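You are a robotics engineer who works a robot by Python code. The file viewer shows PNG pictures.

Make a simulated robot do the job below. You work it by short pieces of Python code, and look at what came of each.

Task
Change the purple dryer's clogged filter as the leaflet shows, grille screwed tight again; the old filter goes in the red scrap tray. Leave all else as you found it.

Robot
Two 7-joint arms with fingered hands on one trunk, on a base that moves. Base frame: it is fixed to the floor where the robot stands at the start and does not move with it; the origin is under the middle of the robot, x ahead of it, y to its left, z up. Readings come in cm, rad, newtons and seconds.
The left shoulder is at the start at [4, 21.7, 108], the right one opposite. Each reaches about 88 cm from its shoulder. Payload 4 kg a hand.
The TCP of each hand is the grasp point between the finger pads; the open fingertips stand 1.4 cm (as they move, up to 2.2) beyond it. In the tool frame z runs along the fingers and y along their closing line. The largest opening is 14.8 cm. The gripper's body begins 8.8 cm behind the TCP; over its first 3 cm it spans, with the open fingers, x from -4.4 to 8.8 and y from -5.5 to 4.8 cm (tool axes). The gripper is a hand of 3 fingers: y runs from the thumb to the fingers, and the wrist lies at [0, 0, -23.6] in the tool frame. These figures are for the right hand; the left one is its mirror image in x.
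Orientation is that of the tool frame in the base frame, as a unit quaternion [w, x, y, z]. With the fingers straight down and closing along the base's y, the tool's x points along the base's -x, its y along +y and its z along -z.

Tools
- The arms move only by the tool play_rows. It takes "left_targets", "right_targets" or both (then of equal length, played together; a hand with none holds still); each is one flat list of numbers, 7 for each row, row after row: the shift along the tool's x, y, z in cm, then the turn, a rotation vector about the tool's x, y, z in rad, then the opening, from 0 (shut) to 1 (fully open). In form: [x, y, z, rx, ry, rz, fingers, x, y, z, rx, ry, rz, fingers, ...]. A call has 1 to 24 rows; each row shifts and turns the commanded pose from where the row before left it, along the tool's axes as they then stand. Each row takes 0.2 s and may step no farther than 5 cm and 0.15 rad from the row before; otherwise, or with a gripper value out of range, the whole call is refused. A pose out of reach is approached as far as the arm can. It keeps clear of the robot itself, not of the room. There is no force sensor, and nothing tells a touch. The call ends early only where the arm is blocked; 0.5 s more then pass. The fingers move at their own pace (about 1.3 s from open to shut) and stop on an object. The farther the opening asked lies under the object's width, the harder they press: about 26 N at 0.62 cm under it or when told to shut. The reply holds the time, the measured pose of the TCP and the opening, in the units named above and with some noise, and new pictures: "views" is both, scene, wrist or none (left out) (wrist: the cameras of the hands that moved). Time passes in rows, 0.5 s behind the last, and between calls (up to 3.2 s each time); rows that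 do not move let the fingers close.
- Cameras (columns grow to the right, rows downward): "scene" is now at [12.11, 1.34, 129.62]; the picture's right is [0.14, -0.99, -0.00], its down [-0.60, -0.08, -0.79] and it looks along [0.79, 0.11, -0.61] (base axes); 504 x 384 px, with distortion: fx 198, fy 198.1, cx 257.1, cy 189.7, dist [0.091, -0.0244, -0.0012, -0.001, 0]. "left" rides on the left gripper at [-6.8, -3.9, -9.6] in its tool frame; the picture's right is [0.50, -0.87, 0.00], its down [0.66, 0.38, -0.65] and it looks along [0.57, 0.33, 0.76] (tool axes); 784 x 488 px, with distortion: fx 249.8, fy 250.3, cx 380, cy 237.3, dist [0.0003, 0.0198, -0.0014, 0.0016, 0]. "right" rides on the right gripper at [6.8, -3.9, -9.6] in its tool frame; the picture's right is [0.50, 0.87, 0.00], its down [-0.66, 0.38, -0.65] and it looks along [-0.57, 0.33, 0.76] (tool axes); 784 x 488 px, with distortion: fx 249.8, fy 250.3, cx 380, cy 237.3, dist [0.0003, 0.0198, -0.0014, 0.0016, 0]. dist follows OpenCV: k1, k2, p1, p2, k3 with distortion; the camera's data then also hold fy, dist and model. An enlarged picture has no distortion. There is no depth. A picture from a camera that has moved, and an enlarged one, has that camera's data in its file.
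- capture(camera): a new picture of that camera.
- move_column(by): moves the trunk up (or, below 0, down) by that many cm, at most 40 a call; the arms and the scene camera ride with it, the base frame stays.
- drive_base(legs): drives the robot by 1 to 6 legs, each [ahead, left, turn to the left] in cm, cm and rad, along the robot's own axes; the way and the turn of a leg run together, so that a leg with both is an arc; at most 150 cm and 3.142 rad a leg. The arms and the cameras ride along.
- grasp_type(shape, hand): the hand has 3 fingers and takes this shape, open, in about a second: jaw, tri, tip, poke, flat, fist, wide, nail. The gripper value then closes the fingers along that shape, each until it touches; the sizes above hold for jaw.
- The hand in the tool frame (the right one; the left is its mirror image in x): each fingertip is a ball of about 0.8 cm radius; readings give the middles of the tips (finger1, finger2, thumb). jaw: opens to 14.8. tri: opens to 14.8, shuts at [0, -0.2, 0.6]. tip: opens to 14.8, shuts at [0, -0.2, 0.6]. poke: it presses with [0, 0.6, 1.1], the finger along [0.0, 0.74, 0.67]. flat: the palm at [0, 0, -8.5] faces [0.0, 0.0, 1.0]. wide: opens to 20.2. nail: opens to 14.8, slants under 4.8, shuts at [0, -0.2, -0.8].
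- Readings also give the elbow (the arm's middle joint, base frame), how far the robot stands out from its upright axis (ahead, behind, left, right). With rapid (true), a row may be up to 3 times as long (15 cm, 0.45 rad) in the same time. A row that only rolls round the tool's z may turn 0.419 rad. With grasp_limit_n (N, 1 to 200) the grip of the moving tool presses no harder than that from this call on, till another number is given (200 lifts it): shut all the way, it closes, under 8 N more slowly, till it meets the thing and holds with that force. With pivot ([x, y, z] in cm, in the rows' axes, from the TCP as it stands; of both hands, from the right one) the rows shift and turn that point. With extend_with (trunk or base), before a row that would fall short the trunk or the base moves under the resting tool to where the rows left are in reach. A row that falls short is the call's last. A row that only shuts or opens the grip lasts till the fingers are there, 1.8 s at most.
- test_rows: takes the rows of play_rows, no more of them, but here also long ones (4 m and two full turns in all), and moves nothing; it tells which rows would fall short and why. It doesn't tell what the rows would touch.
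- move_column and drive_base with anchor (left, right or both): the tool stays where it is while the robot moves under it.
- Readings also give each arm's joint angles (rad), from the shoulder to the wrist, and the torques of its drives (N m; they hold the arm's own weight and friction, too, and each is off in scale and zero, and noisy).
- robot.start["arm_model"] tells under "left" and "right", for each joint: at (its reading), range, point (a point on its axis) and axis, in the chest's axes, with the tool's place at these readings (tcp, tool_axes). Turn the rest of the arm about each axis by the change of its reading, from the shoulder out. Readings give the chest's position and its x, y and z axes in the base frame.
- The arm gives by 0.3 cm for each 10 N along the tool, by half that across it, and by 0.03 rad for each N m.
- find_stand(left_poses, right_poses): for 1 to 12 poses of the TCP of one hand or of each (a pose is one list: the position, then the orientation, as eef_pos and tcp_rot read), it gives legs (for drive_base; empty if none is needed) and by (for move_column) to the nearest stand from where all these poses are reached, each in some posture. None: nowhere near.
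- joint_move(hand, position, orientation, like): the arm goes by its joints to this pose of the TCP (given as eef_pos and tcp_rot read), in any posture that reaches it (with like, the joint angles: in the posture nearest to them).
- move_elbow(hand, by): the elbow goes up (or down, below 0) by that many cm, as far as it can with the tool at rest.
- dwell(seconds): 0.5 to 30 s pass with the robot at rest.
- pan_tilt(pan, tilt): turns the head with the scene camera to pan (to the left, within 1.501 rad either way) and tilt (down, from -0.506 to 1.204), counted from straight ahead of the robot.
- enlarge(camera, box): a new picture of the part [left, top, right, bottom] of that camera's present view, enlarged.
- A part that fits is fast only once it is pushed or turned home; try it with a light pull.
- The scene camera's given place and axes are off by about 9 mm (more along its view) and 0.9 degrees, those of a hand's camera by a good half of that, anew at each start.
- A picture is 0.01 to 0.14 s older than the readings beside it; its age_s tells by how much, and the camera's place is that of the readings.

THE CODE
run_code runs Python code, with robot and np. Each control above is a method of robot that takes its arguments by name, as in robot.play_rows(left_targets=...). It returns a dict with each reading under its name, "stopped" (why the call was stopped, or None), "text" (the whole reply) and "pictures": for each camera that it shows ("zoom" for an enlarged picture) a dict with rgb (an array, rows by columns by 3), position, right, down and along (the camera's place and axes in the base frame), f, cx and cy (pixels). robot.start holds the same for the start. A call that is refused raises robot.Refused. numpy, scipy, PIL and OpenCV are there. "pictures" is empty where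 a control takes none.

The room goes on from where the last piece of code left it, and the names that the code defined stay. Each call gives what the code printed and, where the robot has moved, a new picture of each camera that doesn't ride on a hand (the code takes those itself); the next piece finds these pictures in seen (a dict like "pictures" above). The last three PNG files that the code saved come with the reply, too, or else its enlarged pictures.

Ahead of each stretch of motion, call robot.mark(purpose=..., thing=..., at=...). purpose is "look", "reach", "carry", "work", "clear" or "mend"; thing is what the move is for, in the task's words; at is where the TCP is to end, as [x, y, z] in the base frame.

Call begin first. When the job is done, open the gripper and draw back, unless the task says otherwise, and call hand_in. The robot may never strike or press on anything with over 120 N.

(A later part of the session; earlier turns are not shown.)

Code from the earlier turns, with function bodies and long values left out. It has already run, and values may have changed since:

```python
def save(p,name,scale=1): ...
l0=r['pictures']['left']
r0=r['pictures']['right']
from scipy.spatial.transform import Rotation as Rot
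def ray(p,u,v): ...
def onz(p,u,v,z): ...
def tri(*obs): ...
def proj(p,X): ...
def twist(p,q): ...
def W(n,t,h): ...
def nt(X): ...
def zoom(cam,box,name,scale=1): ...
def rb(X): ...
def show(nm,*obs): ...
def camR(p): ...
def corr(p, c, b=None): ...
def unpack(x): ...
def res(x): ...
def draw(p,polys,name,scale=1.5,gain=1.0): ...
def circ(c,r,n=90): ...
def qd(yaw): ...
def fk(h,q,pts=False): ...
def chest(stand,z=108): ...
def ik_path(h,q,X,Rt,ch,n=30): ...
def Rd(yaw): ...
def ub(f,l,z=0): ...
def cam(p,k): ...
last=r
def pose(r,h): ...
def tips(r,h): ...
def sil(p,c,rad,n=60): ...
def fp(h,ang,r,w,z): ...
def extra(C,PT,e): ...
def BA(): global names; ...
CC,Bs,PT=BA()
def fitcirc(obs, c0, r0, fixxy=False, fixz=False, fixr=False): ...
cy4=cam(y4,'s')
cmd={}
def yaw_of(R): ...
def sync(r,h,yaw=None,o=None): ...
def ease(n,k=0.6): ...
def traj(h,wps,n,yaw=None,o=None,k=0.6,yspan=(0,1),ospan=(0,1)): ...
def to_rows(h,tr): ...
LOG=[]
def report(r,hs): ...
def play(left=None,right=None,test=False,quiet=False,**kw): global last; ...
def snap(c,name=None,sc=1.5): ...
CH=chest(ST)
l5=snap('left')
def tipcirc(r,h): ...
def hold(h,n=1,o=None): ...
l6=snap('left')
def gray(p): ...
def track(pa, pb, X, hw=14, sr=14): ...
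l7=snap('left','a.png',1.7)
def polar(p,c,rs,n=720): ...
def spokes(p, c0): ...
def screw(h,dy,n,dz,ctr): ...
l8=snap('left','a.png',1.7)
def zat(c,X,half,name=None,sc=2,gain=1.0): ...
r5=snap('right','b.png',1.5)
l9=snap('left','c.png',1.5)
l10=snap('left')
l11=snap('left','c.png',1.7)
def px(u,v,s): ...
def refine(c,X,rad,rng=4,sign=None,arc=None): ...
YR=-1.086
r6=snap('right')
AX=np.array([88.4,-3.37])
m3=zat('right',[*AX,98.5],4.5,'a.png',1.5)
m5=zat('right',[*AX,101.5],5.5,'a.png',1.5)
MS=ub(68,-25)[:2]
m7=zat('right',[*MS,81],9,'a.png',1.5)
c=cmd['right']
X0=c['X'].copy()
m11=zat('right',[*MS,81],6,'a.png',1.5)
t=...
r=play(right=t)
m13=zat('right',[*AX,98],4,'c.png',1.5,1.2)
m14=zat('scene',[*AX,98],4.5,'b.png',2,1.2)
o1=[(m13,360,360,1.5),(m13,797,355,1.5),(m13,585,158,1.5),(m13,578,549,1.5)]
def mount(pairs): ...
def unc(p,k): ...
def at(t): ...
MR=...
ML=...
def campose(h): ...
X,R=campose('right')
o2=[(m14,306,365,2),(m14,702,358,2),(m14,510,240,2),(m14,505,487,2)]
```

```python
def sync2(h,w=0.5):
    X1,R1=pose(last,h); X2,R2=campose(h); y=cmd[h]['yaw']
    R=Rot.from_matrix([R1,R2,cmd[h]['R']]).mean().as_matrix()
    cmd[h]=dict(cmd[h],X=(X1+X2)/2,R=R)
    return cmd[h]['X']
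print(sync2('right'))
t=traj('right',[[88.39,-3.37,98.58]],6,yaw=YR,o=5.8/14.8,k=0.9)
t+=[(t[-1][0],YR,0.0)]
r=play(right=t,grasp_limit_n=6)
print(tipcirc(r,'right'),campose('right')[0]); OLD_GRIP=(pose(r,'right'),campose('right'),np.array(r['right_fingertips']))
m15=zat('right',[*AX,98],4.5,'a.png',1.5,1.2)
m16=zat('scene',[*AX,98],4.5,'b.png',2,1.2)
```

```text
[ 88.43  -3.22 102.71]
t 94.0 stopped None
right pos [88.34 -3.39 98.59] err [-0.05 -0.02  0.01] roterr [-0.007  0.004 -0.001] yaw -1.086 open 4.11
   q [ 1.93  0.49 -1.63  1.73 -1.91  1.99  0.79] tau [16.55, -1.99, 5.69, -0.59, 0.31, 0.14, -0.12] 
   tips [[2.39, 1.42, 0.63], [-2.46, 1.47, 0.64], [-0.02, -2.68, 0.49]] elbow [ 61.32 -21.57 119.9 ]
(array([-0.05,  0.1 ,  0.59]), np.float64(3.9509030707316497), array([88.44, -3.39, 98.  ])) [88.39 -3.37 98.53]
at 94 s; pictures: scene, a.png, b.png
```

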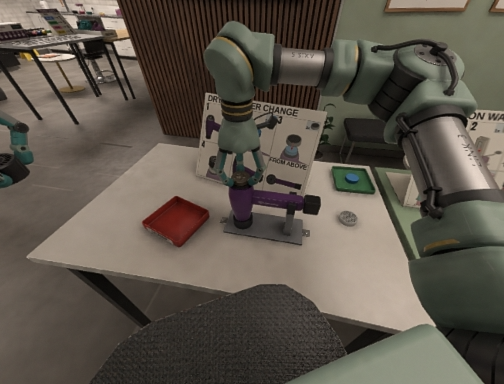

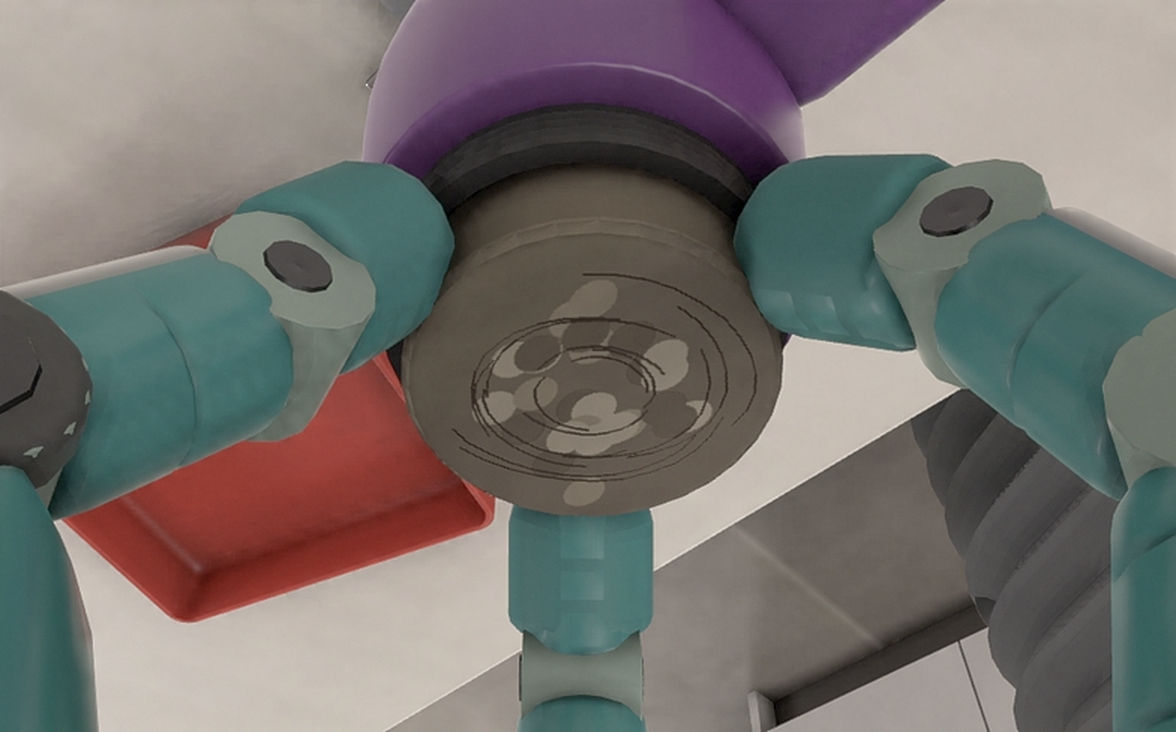

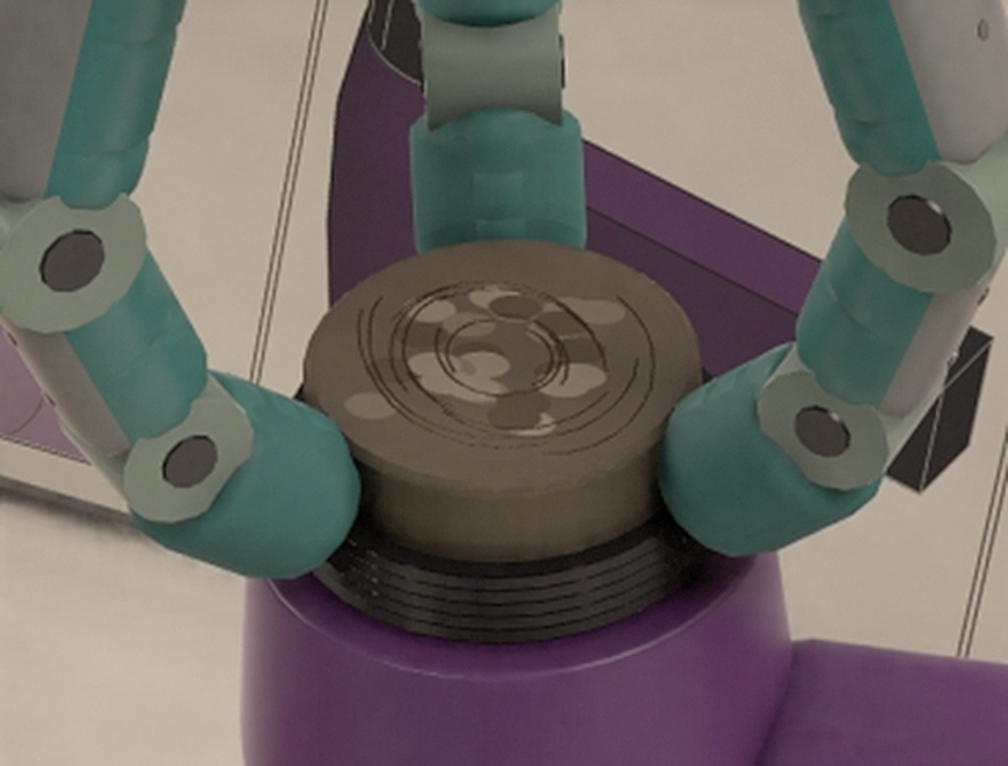

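```python
RT=(PT['rFR']+PT['rFL']+PT['rNR']+PT['rNL'])/4; print(rb(RT))
robot.mark(purpose="carry", thing="old filter", at=[float(RT[0]),float(RT[1]),82.2])
c=cmd['right']
t=[(c['X']+[0,0,dz],YR,0.0) for dz in (0.3,0.8,1.5,2.3,3.2,4.0)]
r=play(right=t)
m17=zat('right',[*AX,100],5.5,'a.png',1.5,1.2)
m18=zat('scene',[*AX,99.5],5.5,'b.png',2,1.2)
print(ik_path('right',last['right_joint angles'],[*RT[:2],82],Rd(YR),CH), rb(ik_path('right',last['right_joint angles'],[*RT[:2],82],Rd(YR),CH)[3]))
```

```text
[56.12 25.79 83.09]
t 95.7 stopped None
right pos [ 88.51  -3.3  102.71] err [0.12 0.07 0.13] roterr [-0.007  0.004 -0.001] yaw -1.086 open 3.99
   q [ 2.01  0.48 -1.63  1.67 -1.87  2.06  0.72] tau [16.36, -2.03, 5.51, -1.25, -0.01, 0.02, -0.13] 
   tips [[2.39, 1.42, 0.63], [-2.46, 1.47, 0.64], [-0.02, -2.68, 0.49]] elbow [ 60.31 -21.29 122.37]
(array([ 1.59, -0.05, -1.7 ,  1.16, -2.04,  1.75,  0.86]), np.float64(1.0395861869767154e-14), np.float64(3.2700977776629726e-16), array([ 90.1 ,   5.83, 108.49])) [ 56.63  -1.99 108.49]
at 96 s; pictures: scene, a.png, b.png
```

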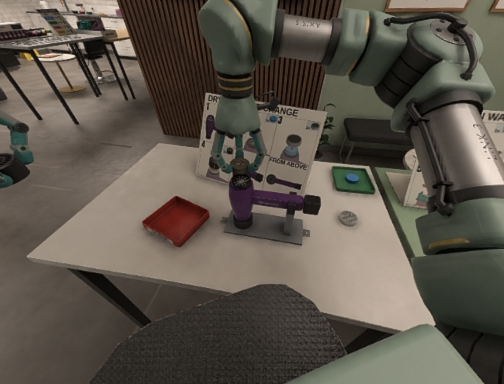

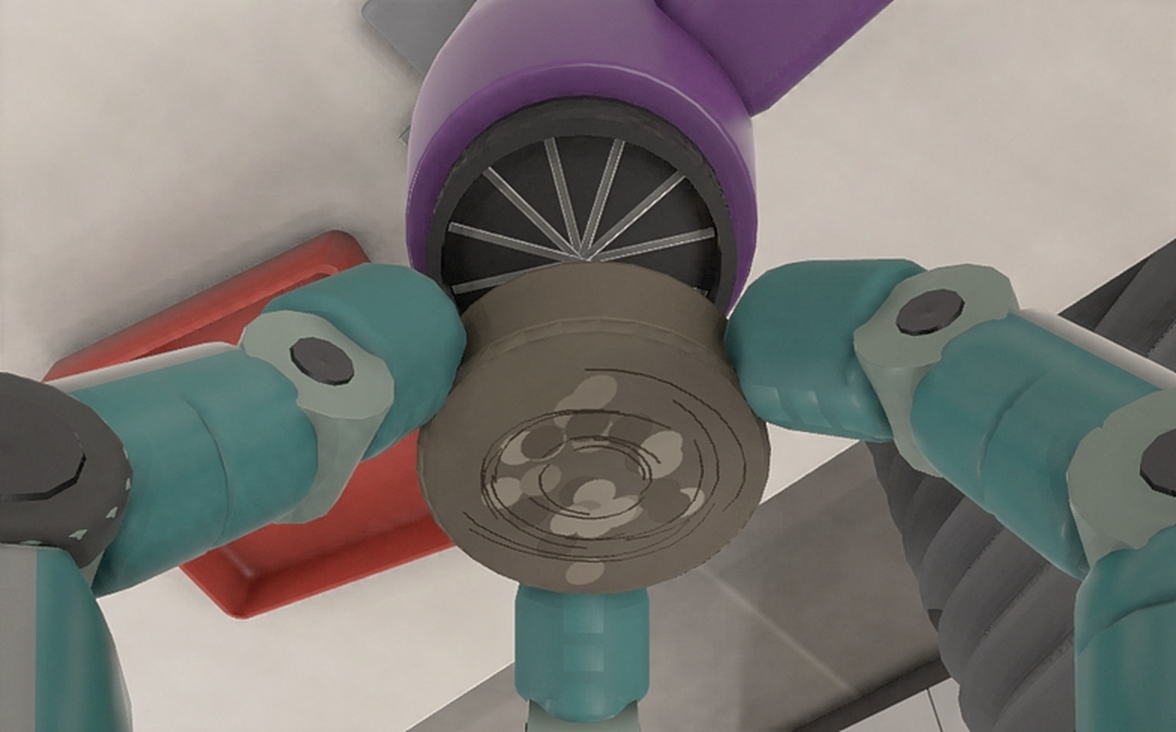

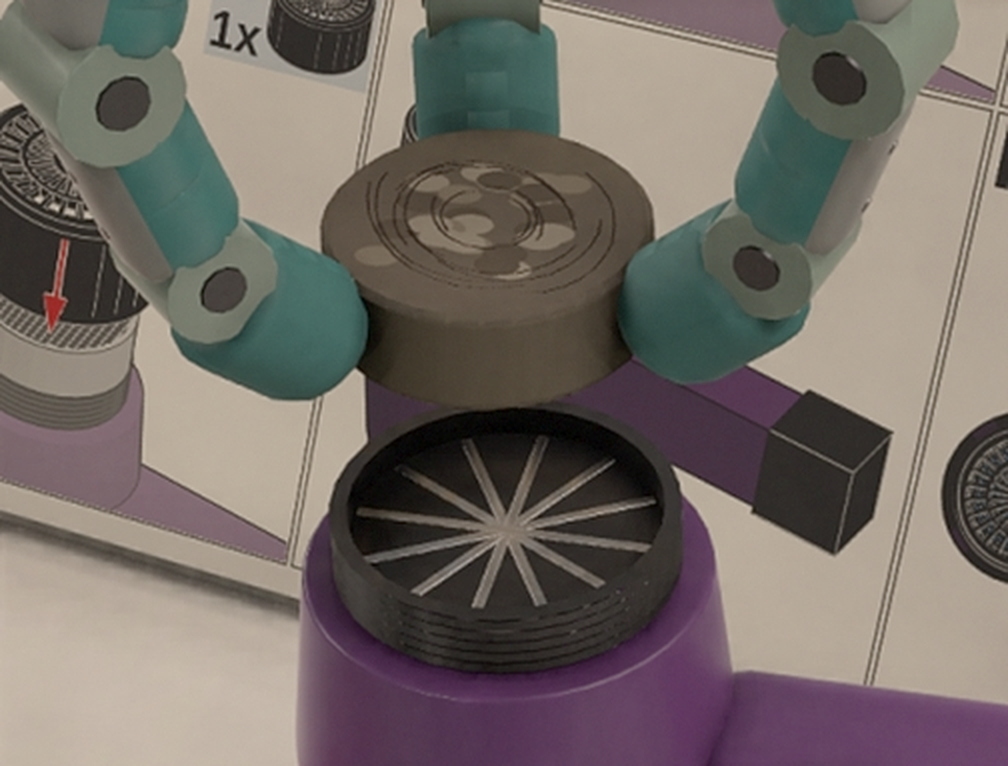

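```python
RTp=ub(56.5,26.2)[:2]
sync(last,'right')
t=traj('right',[ub(58.5,16,101.5),ub(56.8,24.5,96),[*RTp,88]],11,k=0.8)
play(right=t,test=True)
r=play(right=t)
r8=snap('right','a.png')
m19=zat('scene',[*RTp,86],13,'b.png',2,1.2)
```

```text
right max step 3.9556959894340706 0.00799986987047007
every row is in reach
right fingertips at the last pose, as now bent (base frame): [[95.7, -19.0, 87.2], [98.0, -23.4, 87.2], [93.2, -23.1, 87.2]]
t 98.4 stopped None
right pos [ 95.58 -21.71  87.75] err [-0.066  0.1   -0.25 ] roterr [ 0.008  0.002 -0.   ] yaw -1.087 open 3.98
   q [ 1.72 -0.06 -1.71  1.1  -1.95  1.83  0.79] tau [18.83, 0.31, 4.97, 0.17, -0.06, -0.04, -0.04] 
   tips [[2.41, 1.27, 0.58], [-2.46, 1.47, 0.64], [-0.02, -2.68, 0.49]] elbow [ 55.64  -2.12 112.9 ]
at 98 s; pictures: scene, a.png, b.png
```

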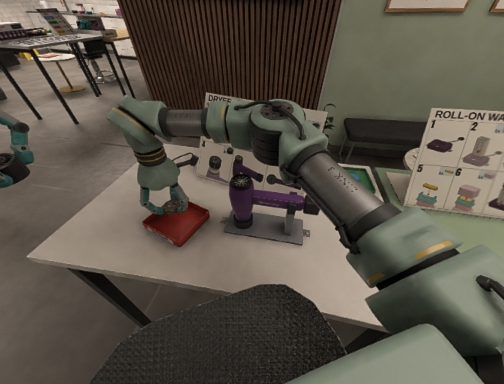

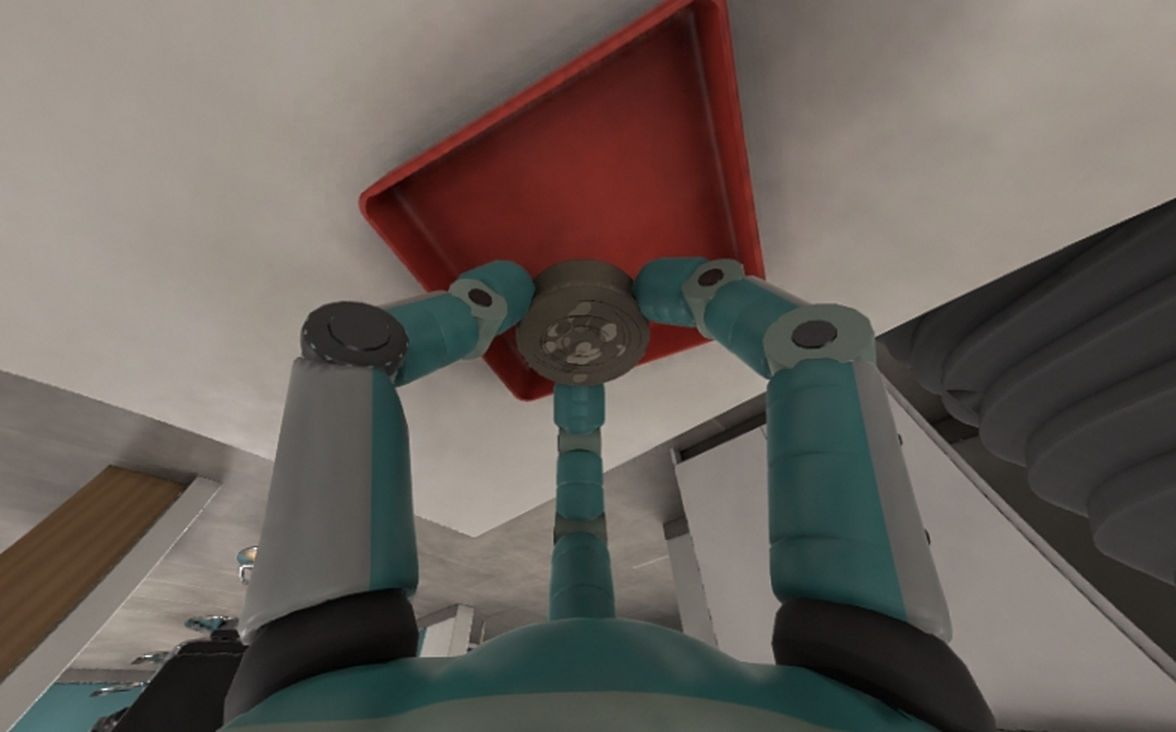

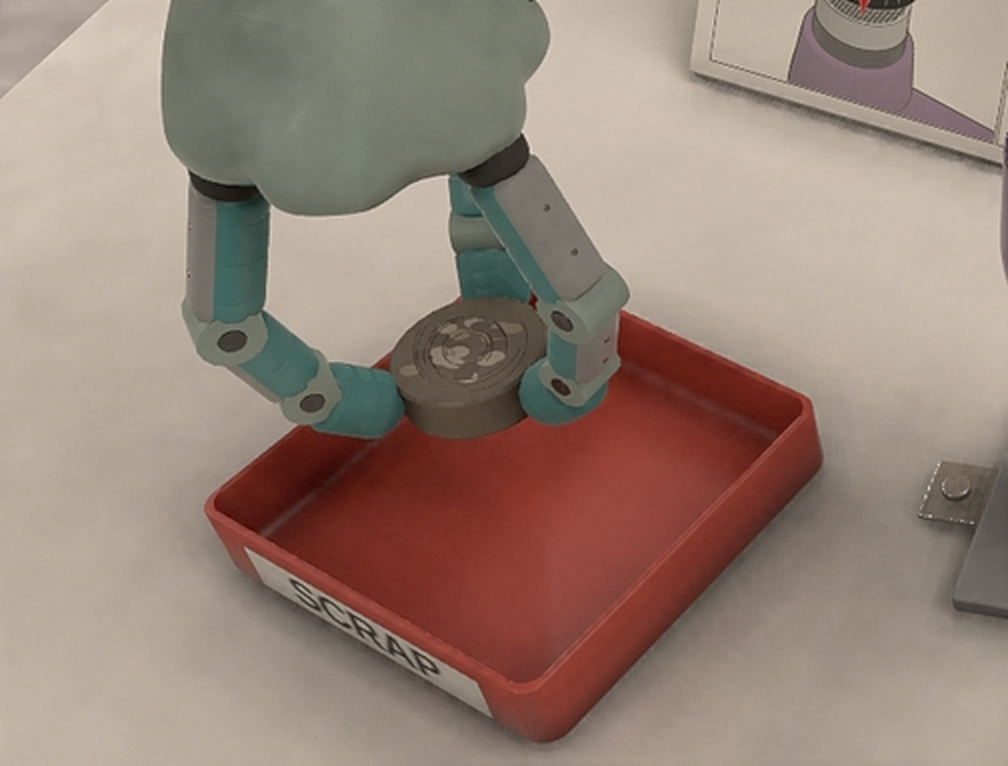

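```python
gc=[onz(cy4,*px(u,v,2),81.75) for u,v in [(170,175),(686,215),(845,572),(255,524)]]
print([rb(g) for g in gc])
print([rb(onz(r8,*px(u,v,1.5),83.1)) for u,v in [(361,200),(524,401),(722,-5)]])
sync(last,'right')
t=traj('right',[[*RTp,82.2]],6,k=0.9)
t+=[(t[-1][0],YR,5.2/14.8)]
r=play(right=t)
m20=zat('scene',[*RTp,83],10,'b.png',2,1.2)
r9=snap('right','a.png')
```

```text
[array([ 94.71, -21.9 ,  81.75]), array([ 95.71, -34.61,  81.75]), array([ 82.2 , -35.5 ,  81.75]), array([ 81.11, -22.77,  81.75])]
[array([64.48, 30.29, 83.1 ]), array([52.74, 34.14, 83.1 ]), array([60.17, 17.79, 83.1 ])]
t 100.5 stopped None
right pos [ 95.65 -21.93  82.24] err [ 0.004 -0.12   0.04 ] roterr [ 0.002 -0.004 -0.002] yaw -1.086 open 5.07
   q [ 1.62 -0.06 -1.73  1.11 -1.99  1.74  0.84] tau [19.48, 0.14, 5.1, 0.24, 0.03, 0.07, -0.09] 
   tips [[2.91, 1.56, 0.62], [-2.83, 1.74, 0.63], [-0.02, -3.34, 0.61]] elbow [ 55.87  -2.03 109.4 ]
at 101 s; pictures: scene, b.png, a.png
```

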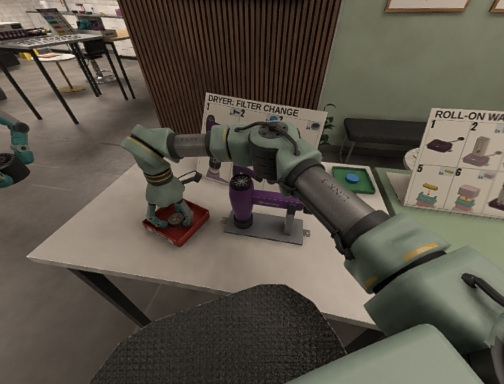

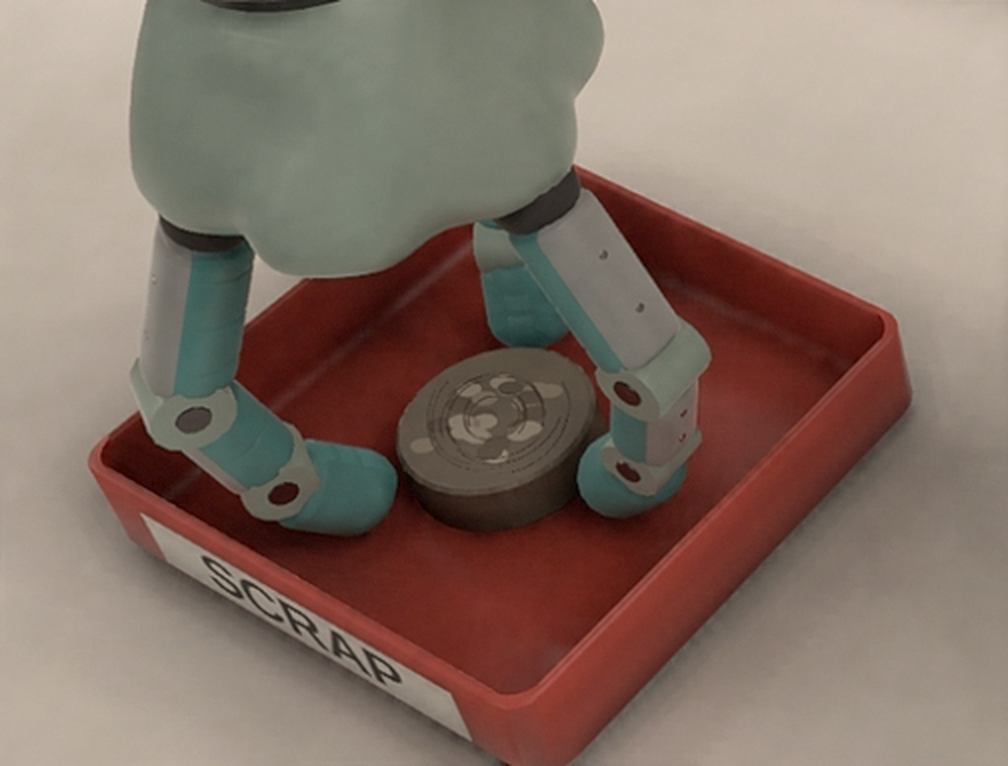

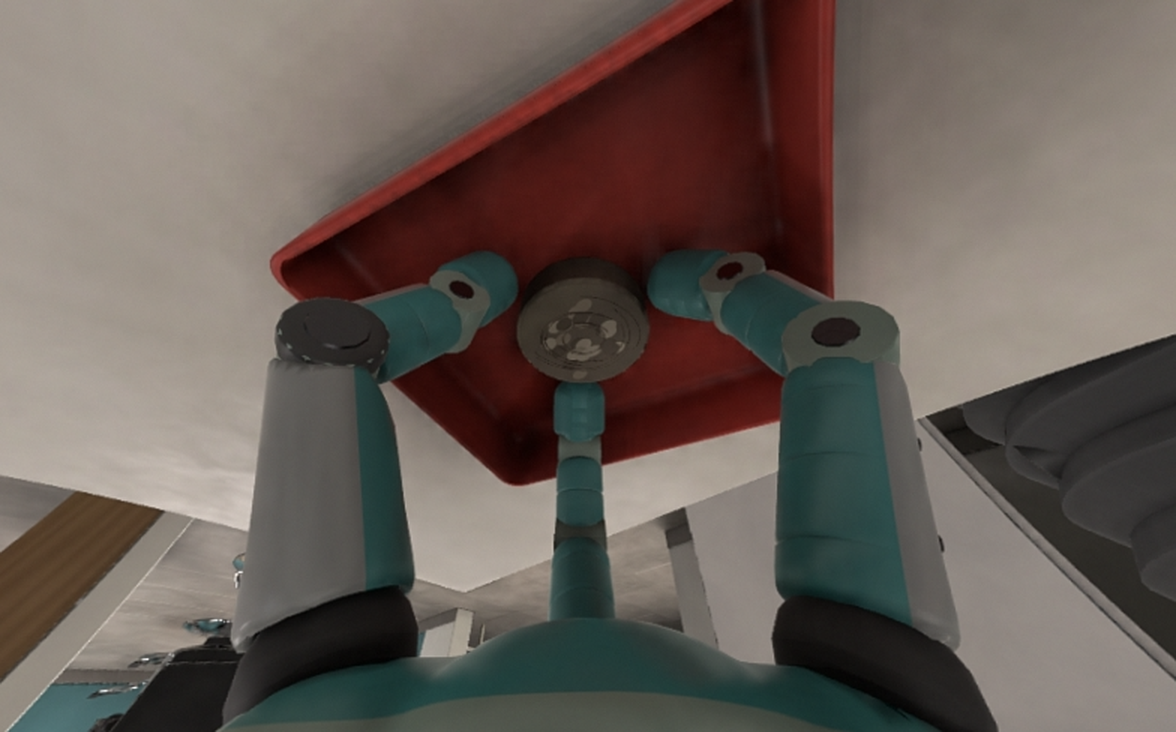

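```python
BL=ub(88.3,-28.6)[:2]
robot.mark(purpose="reach", thing="new filter", at=[float(BL[0]),float(BL[1]),82.0])
sync(last,'right')
t=traj('right',[[*cmd['right']['X'][:2],89],ub(57.3,21,100),ub(59.5,7,104.5),ub(65,-15,102.5),ub(77,-26.5,95),[*BL,86.5]],24,k=0.4,o=6.0/14.8,ospan=(0.25,0.8))
print(np.array([rb(a[0]) for a in t]))
play(right=t,test=True)
print(ik_path('right',last['right_joint angles'],[*BL,82],Rd(YR),CH))
```

```text
[[ 56.52  26.32  84.71]
 [ 56.52  26.32  87.46]
 [ 56.54  26.2   90.44]
 [ 56.68  25.18  93.91]
 [ 56.96  23.31  97.37]
 [ 57.3   21.03  99.97]
 [ 57.73  18.06 101.76]
 [ 58.32  14.01 103.32]
 [ 59.04   9.52 104.32]
 [ 59.83   5.22 104.48]
 [ 60.61   0.7  104.31]
 [ 61.44  -3.95 103.98]
 [ 62.47  -8.45 103.52]
 [ 63.79 -12.49 102.96]
 [ 65.52 -15.88 102.29]
 [ 67.82 -19.24 101.05]
 [ 70.53 -22.4   99.31]
 [ 73.44 -24.89  97.35]
 [ 76.34 -26.34  95.42]
 [ 79.12 -26.91  93.59]
 [ 81.74 -27.42  91.72]
 [ 84.16 -27.87  89.86]
 [ 86.36 -28.27  88.1 ]
 [ 88.3  -28.6   86.5 ]]
right max step 4.7382286377453315 0.004469760235701348
every row is in reach
right fingertips at the last pose, as now bent (base frame): [[53.8, 29.0, 85.6], [56.6, 23.9, 85.7], [50.8, 24.1, 85.7]]
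(array([ 1.66,  0.92, -1.93,  0.81, -1.85,  1.69, -0.44]), np.float64(2.6586074758753436e-14), np.float64(4.91280494066386e-16), array([ 78.79,  37.93, 109.34]))
at 101 s; pictures: scene
```

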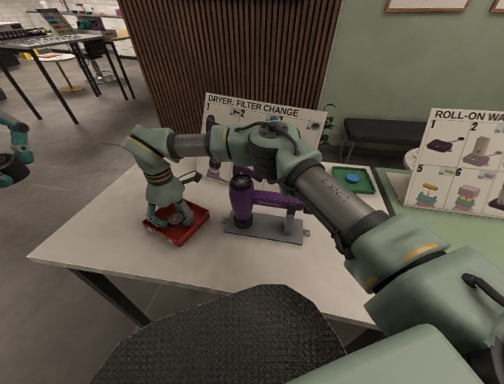

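```python
r=play(right=t)
n1=zat('right',[*BL,81.5],5,'a.png',1.5,1.2)
n2=zat('scene',[*BL,82.5],8,'b.png',2,1.2)
```

```text
t 105.9 stopped None
right pos [53.71 25.87 86.22] err [-0.187  0.022 -0.28 ] roterr [-0.01  -0.001  0.002] yaw -1.088 open 5.89
   q [ 1.76  0.92 -1.93  0.8  -1.9   1.8  -0.49] tau [16.71, -2.9, 4.17, -0.14, -0.07, -0.07, -0.05] 
   tips [[3.25, 1.83, 0.62], [-3.32, 1.92, 0.57], [0.0, -3.77, 0.68]] elbow [ 60.99 -35.71 111.58]
at 106 s; pictures: scene, a.png, b.png
```

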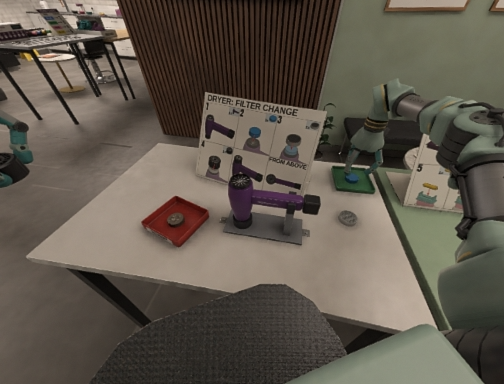

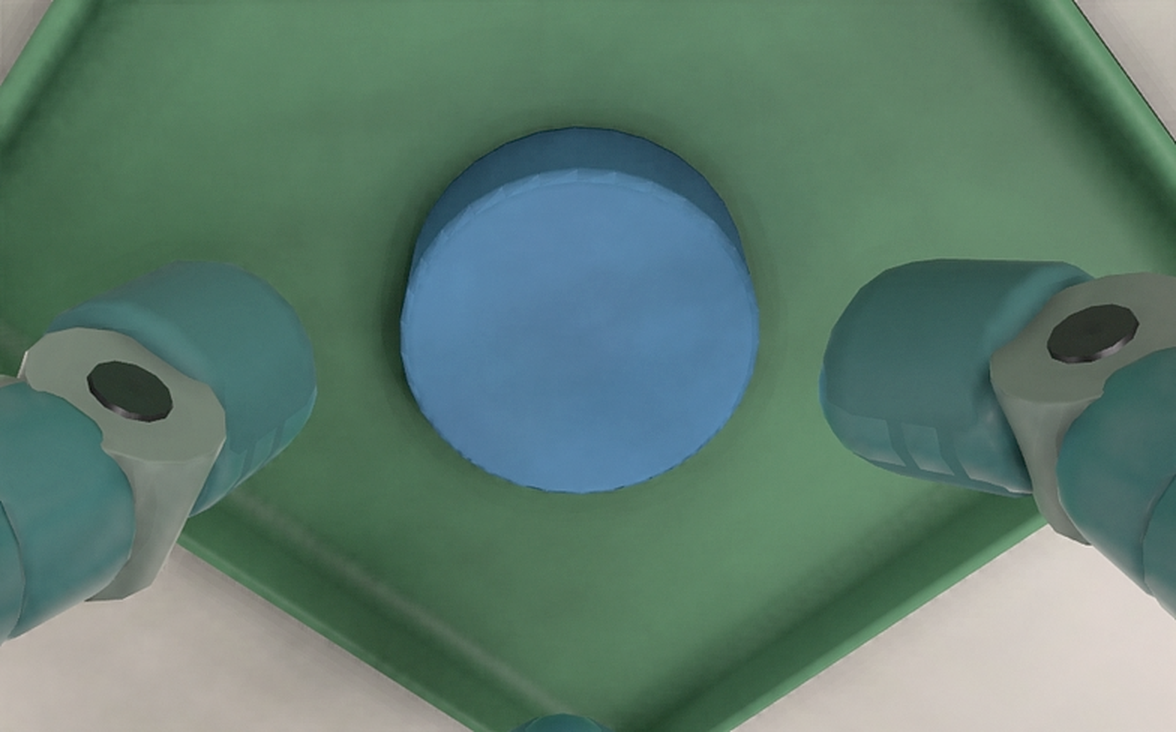

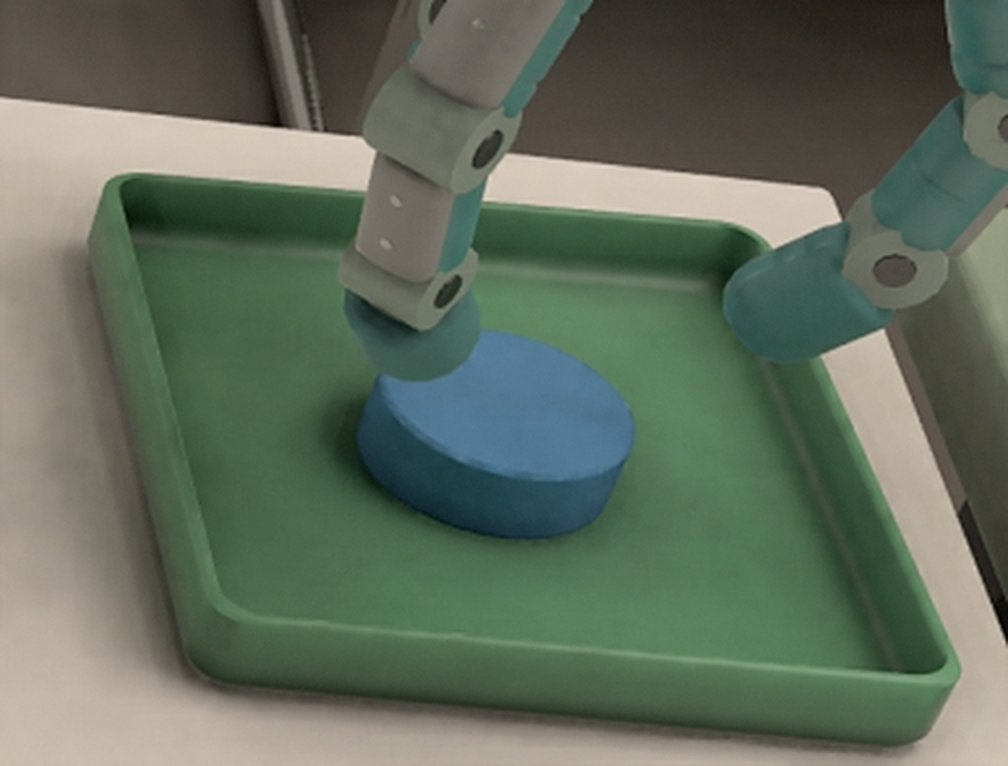

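```python
o1=[(n1,401,333,1.5),(n1,759,328,1.5),(n1,585,168,1.5),(n1,578,493,1.5)]
o2=[(n2,635,432,2),(n2,545,481,2),(n2,420,441,2),(n2,560,346,2)]
print('both',fitcirc(o1+o2,[*BL,81.8],2.3))
print('hand, r fixed',fitcirc(o1,[*BL,81.8],2.295,fixr=True))
print('old, r fixed',fitcirc([(m13,360,360,1.5),(m13,797,355,1.5),(m13,585,158,1.5),(m13,578,549,1.5)],[*AX,98.3],2.295,fixr=True))
cb=fitcirc(o1,[*BL,81.8],2.295,fixr=True)[0]
print('bottom',fitcirc([(n1,585,127,1.5)],[*cb[:2],80.3],2.295,fixxy=True,fixr=True),fitcirc([(n2,525,538,2),(n2,420,508,2)],[*cb[:2],80.3],2.295,fixxy=True,fixr=True))
print(campose('right')[0],pose(last,'right')[0])
# old filter in the tool frame when gripped
og=fitcirc([(m15,401,375,1.5),(m15,783,370,1.5),(m15,590,218,1.5),(m15,590,516,1.5)],[*AX,98.3],2.295,fixr=True)[0]
X,R=OLD_GRIP[1]; print('old in tool',R.T@(og[:3]-X),og)
```

```text
both (array([53.48, 25.94, 81.71,  2.34]), array([-0.04, -0.01, -0.01, -0.02, -0.04,  0.02,  0.03,  0.06]))
hand, r fixed (array([53.42, 25.99, 81.84,  2.3 ]), array([-0.01, -0.01,  0.01,  0.01]))
old, r fixed (array([88.31, -3.43, 98.23,  2.29]), array([-0., -0.,  0.,  0.]))
bottom (array([53.42, 25.99, 80.49,  2.29]), array([-0.])) (array([53.42, 25.99, 80.27,  2.3 ]), array([ 0.03, -0.03]))
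[53.58 25.67 86.22] [53.71 25.87 86.22]
old in tool [-0.06  0.07  0.29] [88.48 -3.4  98.23  2.29]
at 106 s; pictures: none, as the robot has not moved
```

```python
X,R=campose('right'); cmd['right']=dict(cmd['right'],X=X,R=Rot.from_matrix([R,pose(last,'right')[1]]).mean().as_matrix())
t=traj('right',[[53.46,25.98,82.1]],6,yaw=YR,o=5.6/14.8,k=0.9)
t+=[(t[-1][0],YR,0.0)]
r=play(right=t,grasp_limit_n=6)
print(tipcirc(r,'right'),campose('right')[0])
n3=zat('right',[*BL,81.5],4.5,'a.png',1.5,1.2)
n4=zat('scene',[*BL,82.5],8,'b.png',2,1.2)
```

```text
t 109.6 stopped None
right pos [53.56 26.06 82.11] err [0.1  0.08 0.01] roterr [-0.002  0.001 -0.001] yaw -1.086 open 3.91
   q [ 1.67  0.92 -1.9   0.8  -1.87  1.71 -0.45] tau [16.66, -1.52, 4.0, -0.18, -0.04, -0.07, -0.06] 
   tips [[2.35, 1.36, 0.57], [-2.53, 1.54, 0.57], [-0.02, -2.59, 0.59]] elbow [ 61.34 -35.87 109.34]
(array([-0.14,  0.17,  0.58]), np.float64(3.9178081259282984), array([53.77, 26.01, 81.53])) [53.44 25.99 82.19]
at 110 s; pictures: scene, a.png, b.png
```

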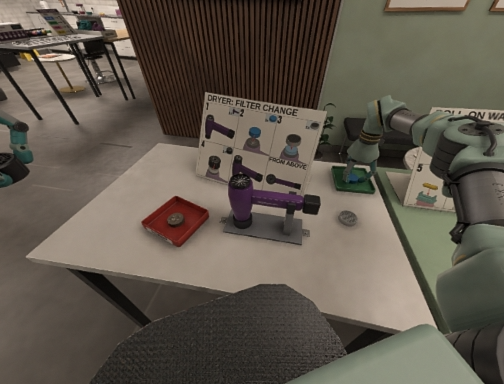

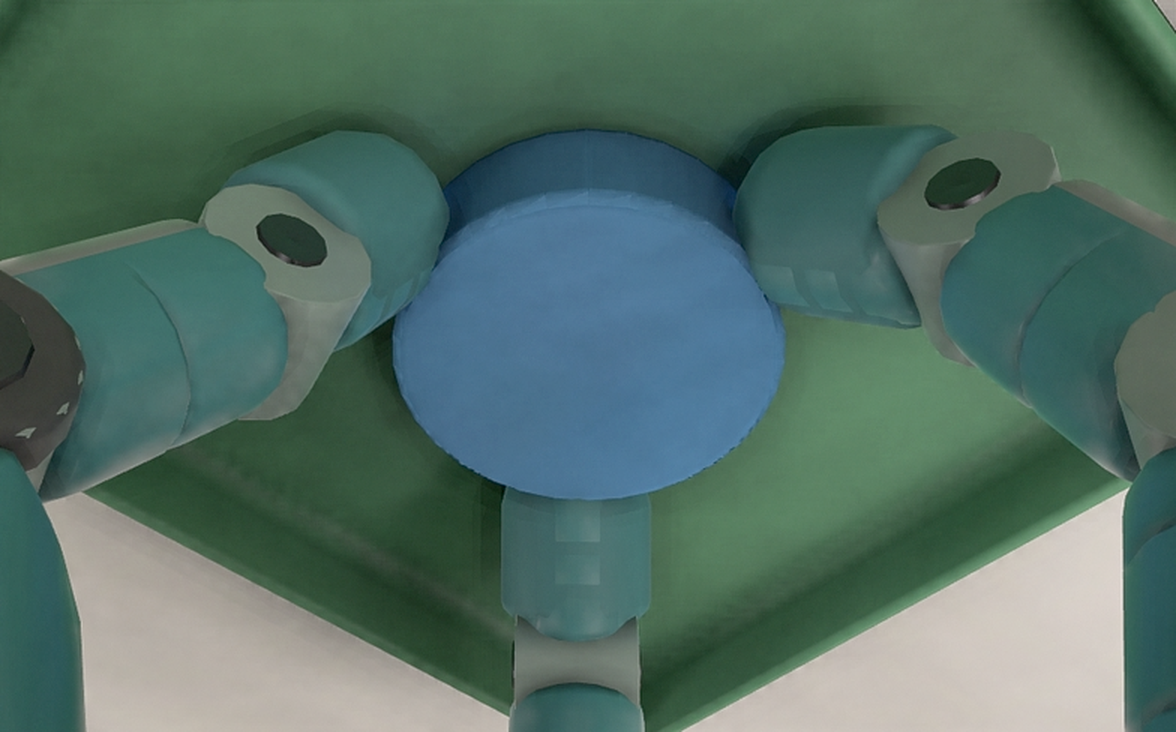

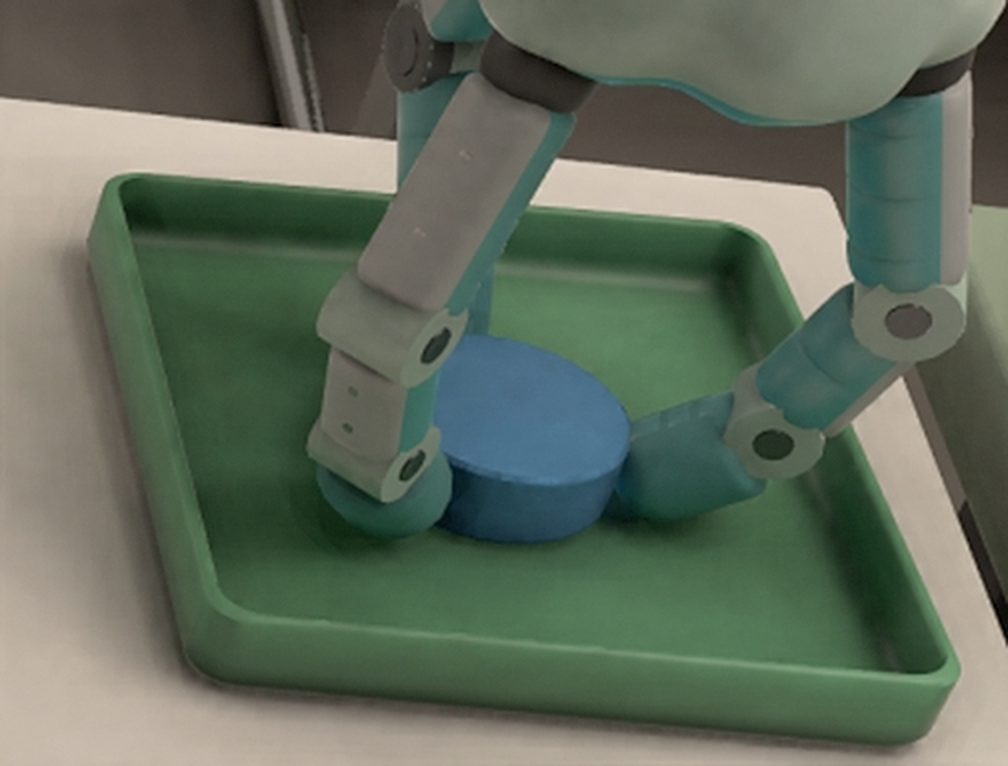

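```python
robot.mark(purpose="carry", thing="new filter", at=[88.4,-3.4,98.6])
sync2('right')
t=traj('right',[[*cmd['right']['X'][:2],85.5],ub(85,-28,90),ub(76,-26,96),ub(65,-14,102.5),ub(60.6,3,103.3),[88.38,-3.4,102.2]],19,k=0.8)
print(np.array([rb(a[0]) for a in t]))
r=play(right=t)
n5=zat('right',[*AX,99.5],5,'a.png',1.5,1.2)
n6=zat('scene',[*AX,99.3],5,'b.png',2,1.2)
print(campose('right')[0])
```

```text
[[ 88.65 -28.85  83.22]
 [ 88.65 -28.85  84.92]
 [ 88.16 -28.73  86.94]
 [ 86.01 -28.23  89.12]
 [ 83.49 -27.66  91.28]
 [ 80.4  -27.    93.4 ]
 [ 77.02 -26.24  95.41]
 [ 73.79 -25.04  97.35]
 [ 70.71 -22.44  99.38]
 [ 67.96 -18.96 101.15]
 [ 65.7  -15.29 102.3 ]
 [ 64.04 -11.86 102.7 ]
 [ 62.83  -8.12 102.96]
 [ 61.95  -4.38 103.14]
 [ 61.29  -0.96 103.25]
 [ 60.79   1.92 103.3 ]
 [ 60.41   4.16 103.14]
 [ 60.2    5.78 102.57]
 [ 60.09   6.74 102.2 ]]
t 114.7 stopped None
right pos [ 88.51  -3.49 102.2 ] err [ 0.13 -0.09  0.  ] roterr [ 0.001  0.002 -0.001] yaw -1.086 open 3.91
   q [ 2.    0.47 -1.62  1.67 -1.88  2.06  0.72] tau [16.77, -1.02, 5.61, -0.69, 0.02, 0.0, -0.04] 
   tips [[2.35, 1.36, 0.57], [-2.53, 1.54, 0.57], [-0.02, -2.59, 0.59]] elbow [ 60.64 -21.17 122.16]
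[ 88.51  -3.5  102.09]
at 115 s; pictures: scene, a.png, b.png
```

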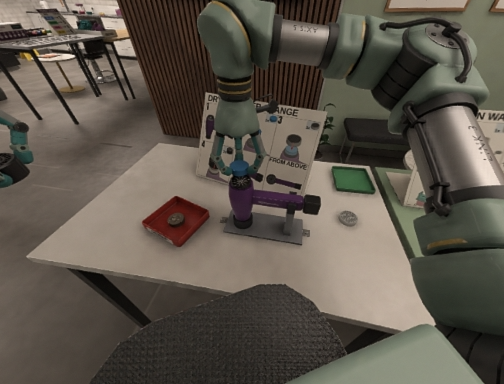

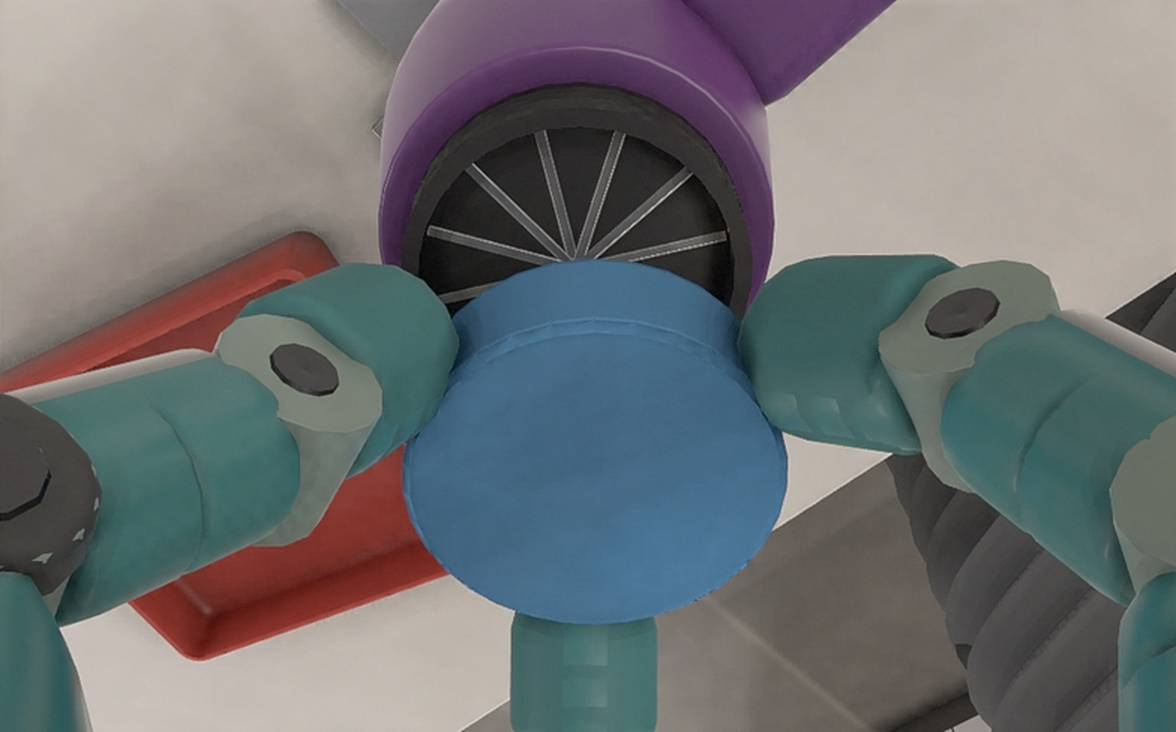

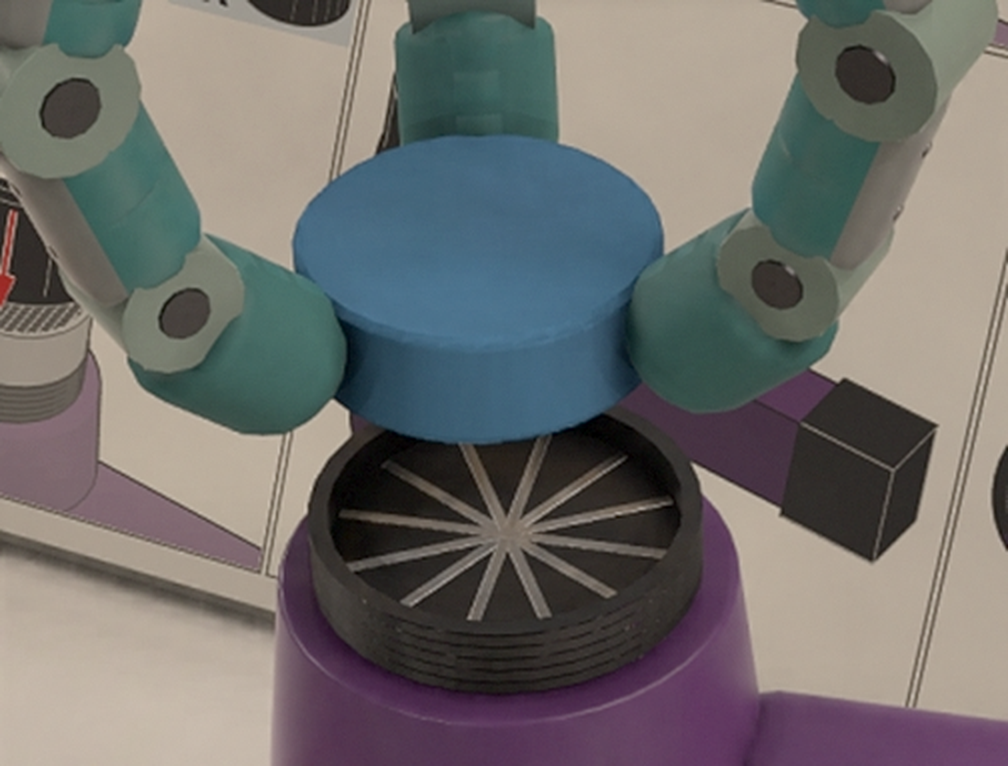

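```python
fo1=[(n5,403,470,1.5),(n5,787,468,1.5),(n5,595,319,1.5),(n5,595,625,1.5)]
fo2=[(n6,293,252,2),(n6,664,245,2),(n6,485,135,2),(n6,478,350,2)]
ro1=[(n5,402,262,1.5),(n5,752,275,1.5),(n5,580,109,1.5)]
ri1=[(n5,418,262,1.5),(n5,734,265,1.5),(n5,582,127,1.5),(n5,470,165,1.5),(n5,692,172,1.5)]
ro2=[(n6,308,515,2),(n6,702,505,2),(n6,508,633,2)]
ri2=[(n6,327,515,2),(n6,683,508,2),(n6,508,620,2),(n6,402,602,2),(n6,614,596,2)]
f=fitcirc(fo1+fo2,[*AX,101.9],2.295);print('filter',f)
print('rim outer',fitcirc(ro1+ro2,[*AX,97.25],2.6));ri=fitcirc(ri1+ri2,[*AX,97.25],2.37);print('rim inner',ri)
print('star',tri((n5,*px(578,268,1.5)),(n6,*px(508,535,2))))
for nm,a,b in (('hand',fo1,ri1),('scene',fo2,ri2)):
    A=fitcirc(a,f[0][:3],2.295,fixz=True)[0];B=fitcirc(b,ri[0][:3],2.37,fixz=True)[0];print(nm,A,B,B[:2]-A[:2])
print('filter bottom',fitcirc([(n5,595,260,1.5),(n6,485,443,2),(n6,400,430,2),(n6,570,429,2)],[*f[0][:2],100.3],2.295,fixr=True,fixxy=True))
draw(n6,[circ(f[0][:3],f[0][3]),circ(ri[0][:3],ri[0][3]),circ(ri[0][:3],2.62)],'b.png',2,1.8)
draw(n5,[circ(f[0][:3],f[0][3]),circ(ri[0][:3],ri[0][3]),circ(ri[0][:3],2.62)],'a.png',1.5,1.8)
```

```text
filter (array([ 88.68,  -3.49, 101.75,   2.31]), array([ 0.02, -0.04, -0.  ,  0.04, -0.04,  0.03, -0.02,  0.01]))
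rim outer (array([88.32, -3.49, 97.23,  2.61]), array([ 0.01, -0.  , -0.01, -0.01,  0.01,  0.  ]))
rim inner (array([88.3 , -3.5 , 97.21,  2.36]), array([ 0.02, -0.  , -0.02, -0.  , -0.02, -0.  ,  0.01, -0.01, -0.02,  0.04]))
star (array([88.32, -3.47, 96.71]), [0.0, 0.0])
hand [ 88.68  -3.53 101.75   2.31] [88.32 -3.52 97.21  2.37] [-0.36  0.01]
scene [ 88.67  -3.45 101.75   2.3 ] [88.29 -3.48 97.21  2.36] [-0.38 -0.03]
filter bottom (array([ 88.68,  -3.49, 100.34,   2.29]), array([-0.03,  0.01, -0.06,  0.05]))
at 115 s; pictures: b.png, a.png
```

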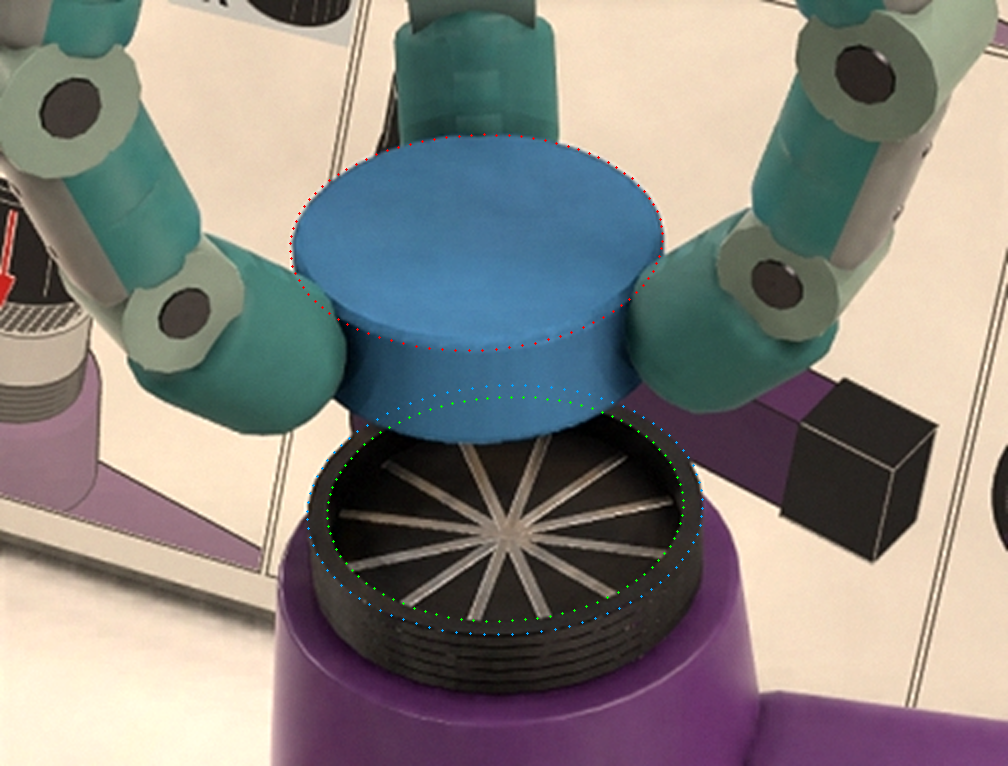

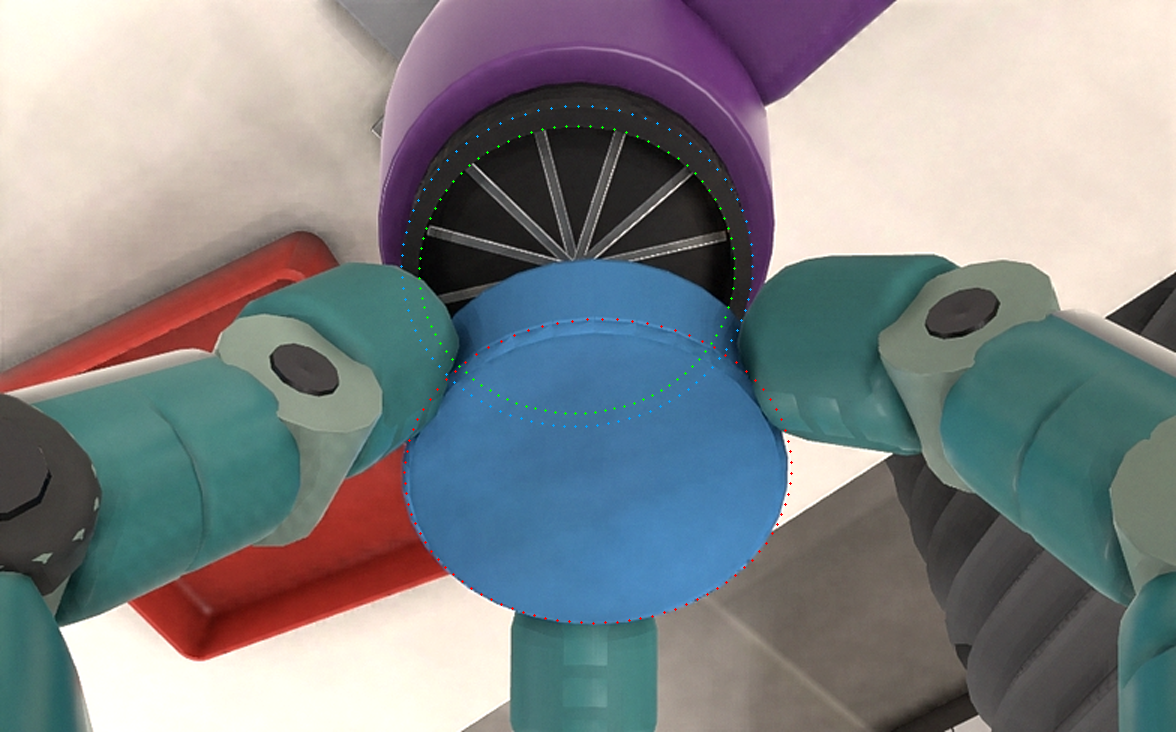

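```python
c=cmd['right']
t=traj('right',[c['X']+[-0.3,0,-1.2],c['X']+[-0.37,-0.01,-2.8]],5,k=0.9)
r=play(right=t)
n7=zat('right',[*AX,98],4.2,'a.png',1.5,1.3)
n8=zat('scene',[*AX,98],4.2,'b.png',2,1.3)
print(campose('right')[0])
```

```text
t 116.1 stopped None
right pos [88.21 -3.37 99.17] err [ 0.2   0.04 -0.23] roterr [ 0.001  0.002 -0.001] yaw -1.086 open 3.91
   q [ 1.94  0.49 -1.63  1.7  -1.91  2.02  0.76] tau [16.52, -0.89, 5.72, -0.44, -0.04, -0.03, -0.06] 
   tips [[2.35, 1.36, 0.57], [-2.53, 1.54, 0.57], [-0.02, -2.59, 0.59]] elbow [ 61.31 -21.28 119.86]
[88.19 -3.38 99.21]
at 116 s; pictures: scene, a.png, b.png
```

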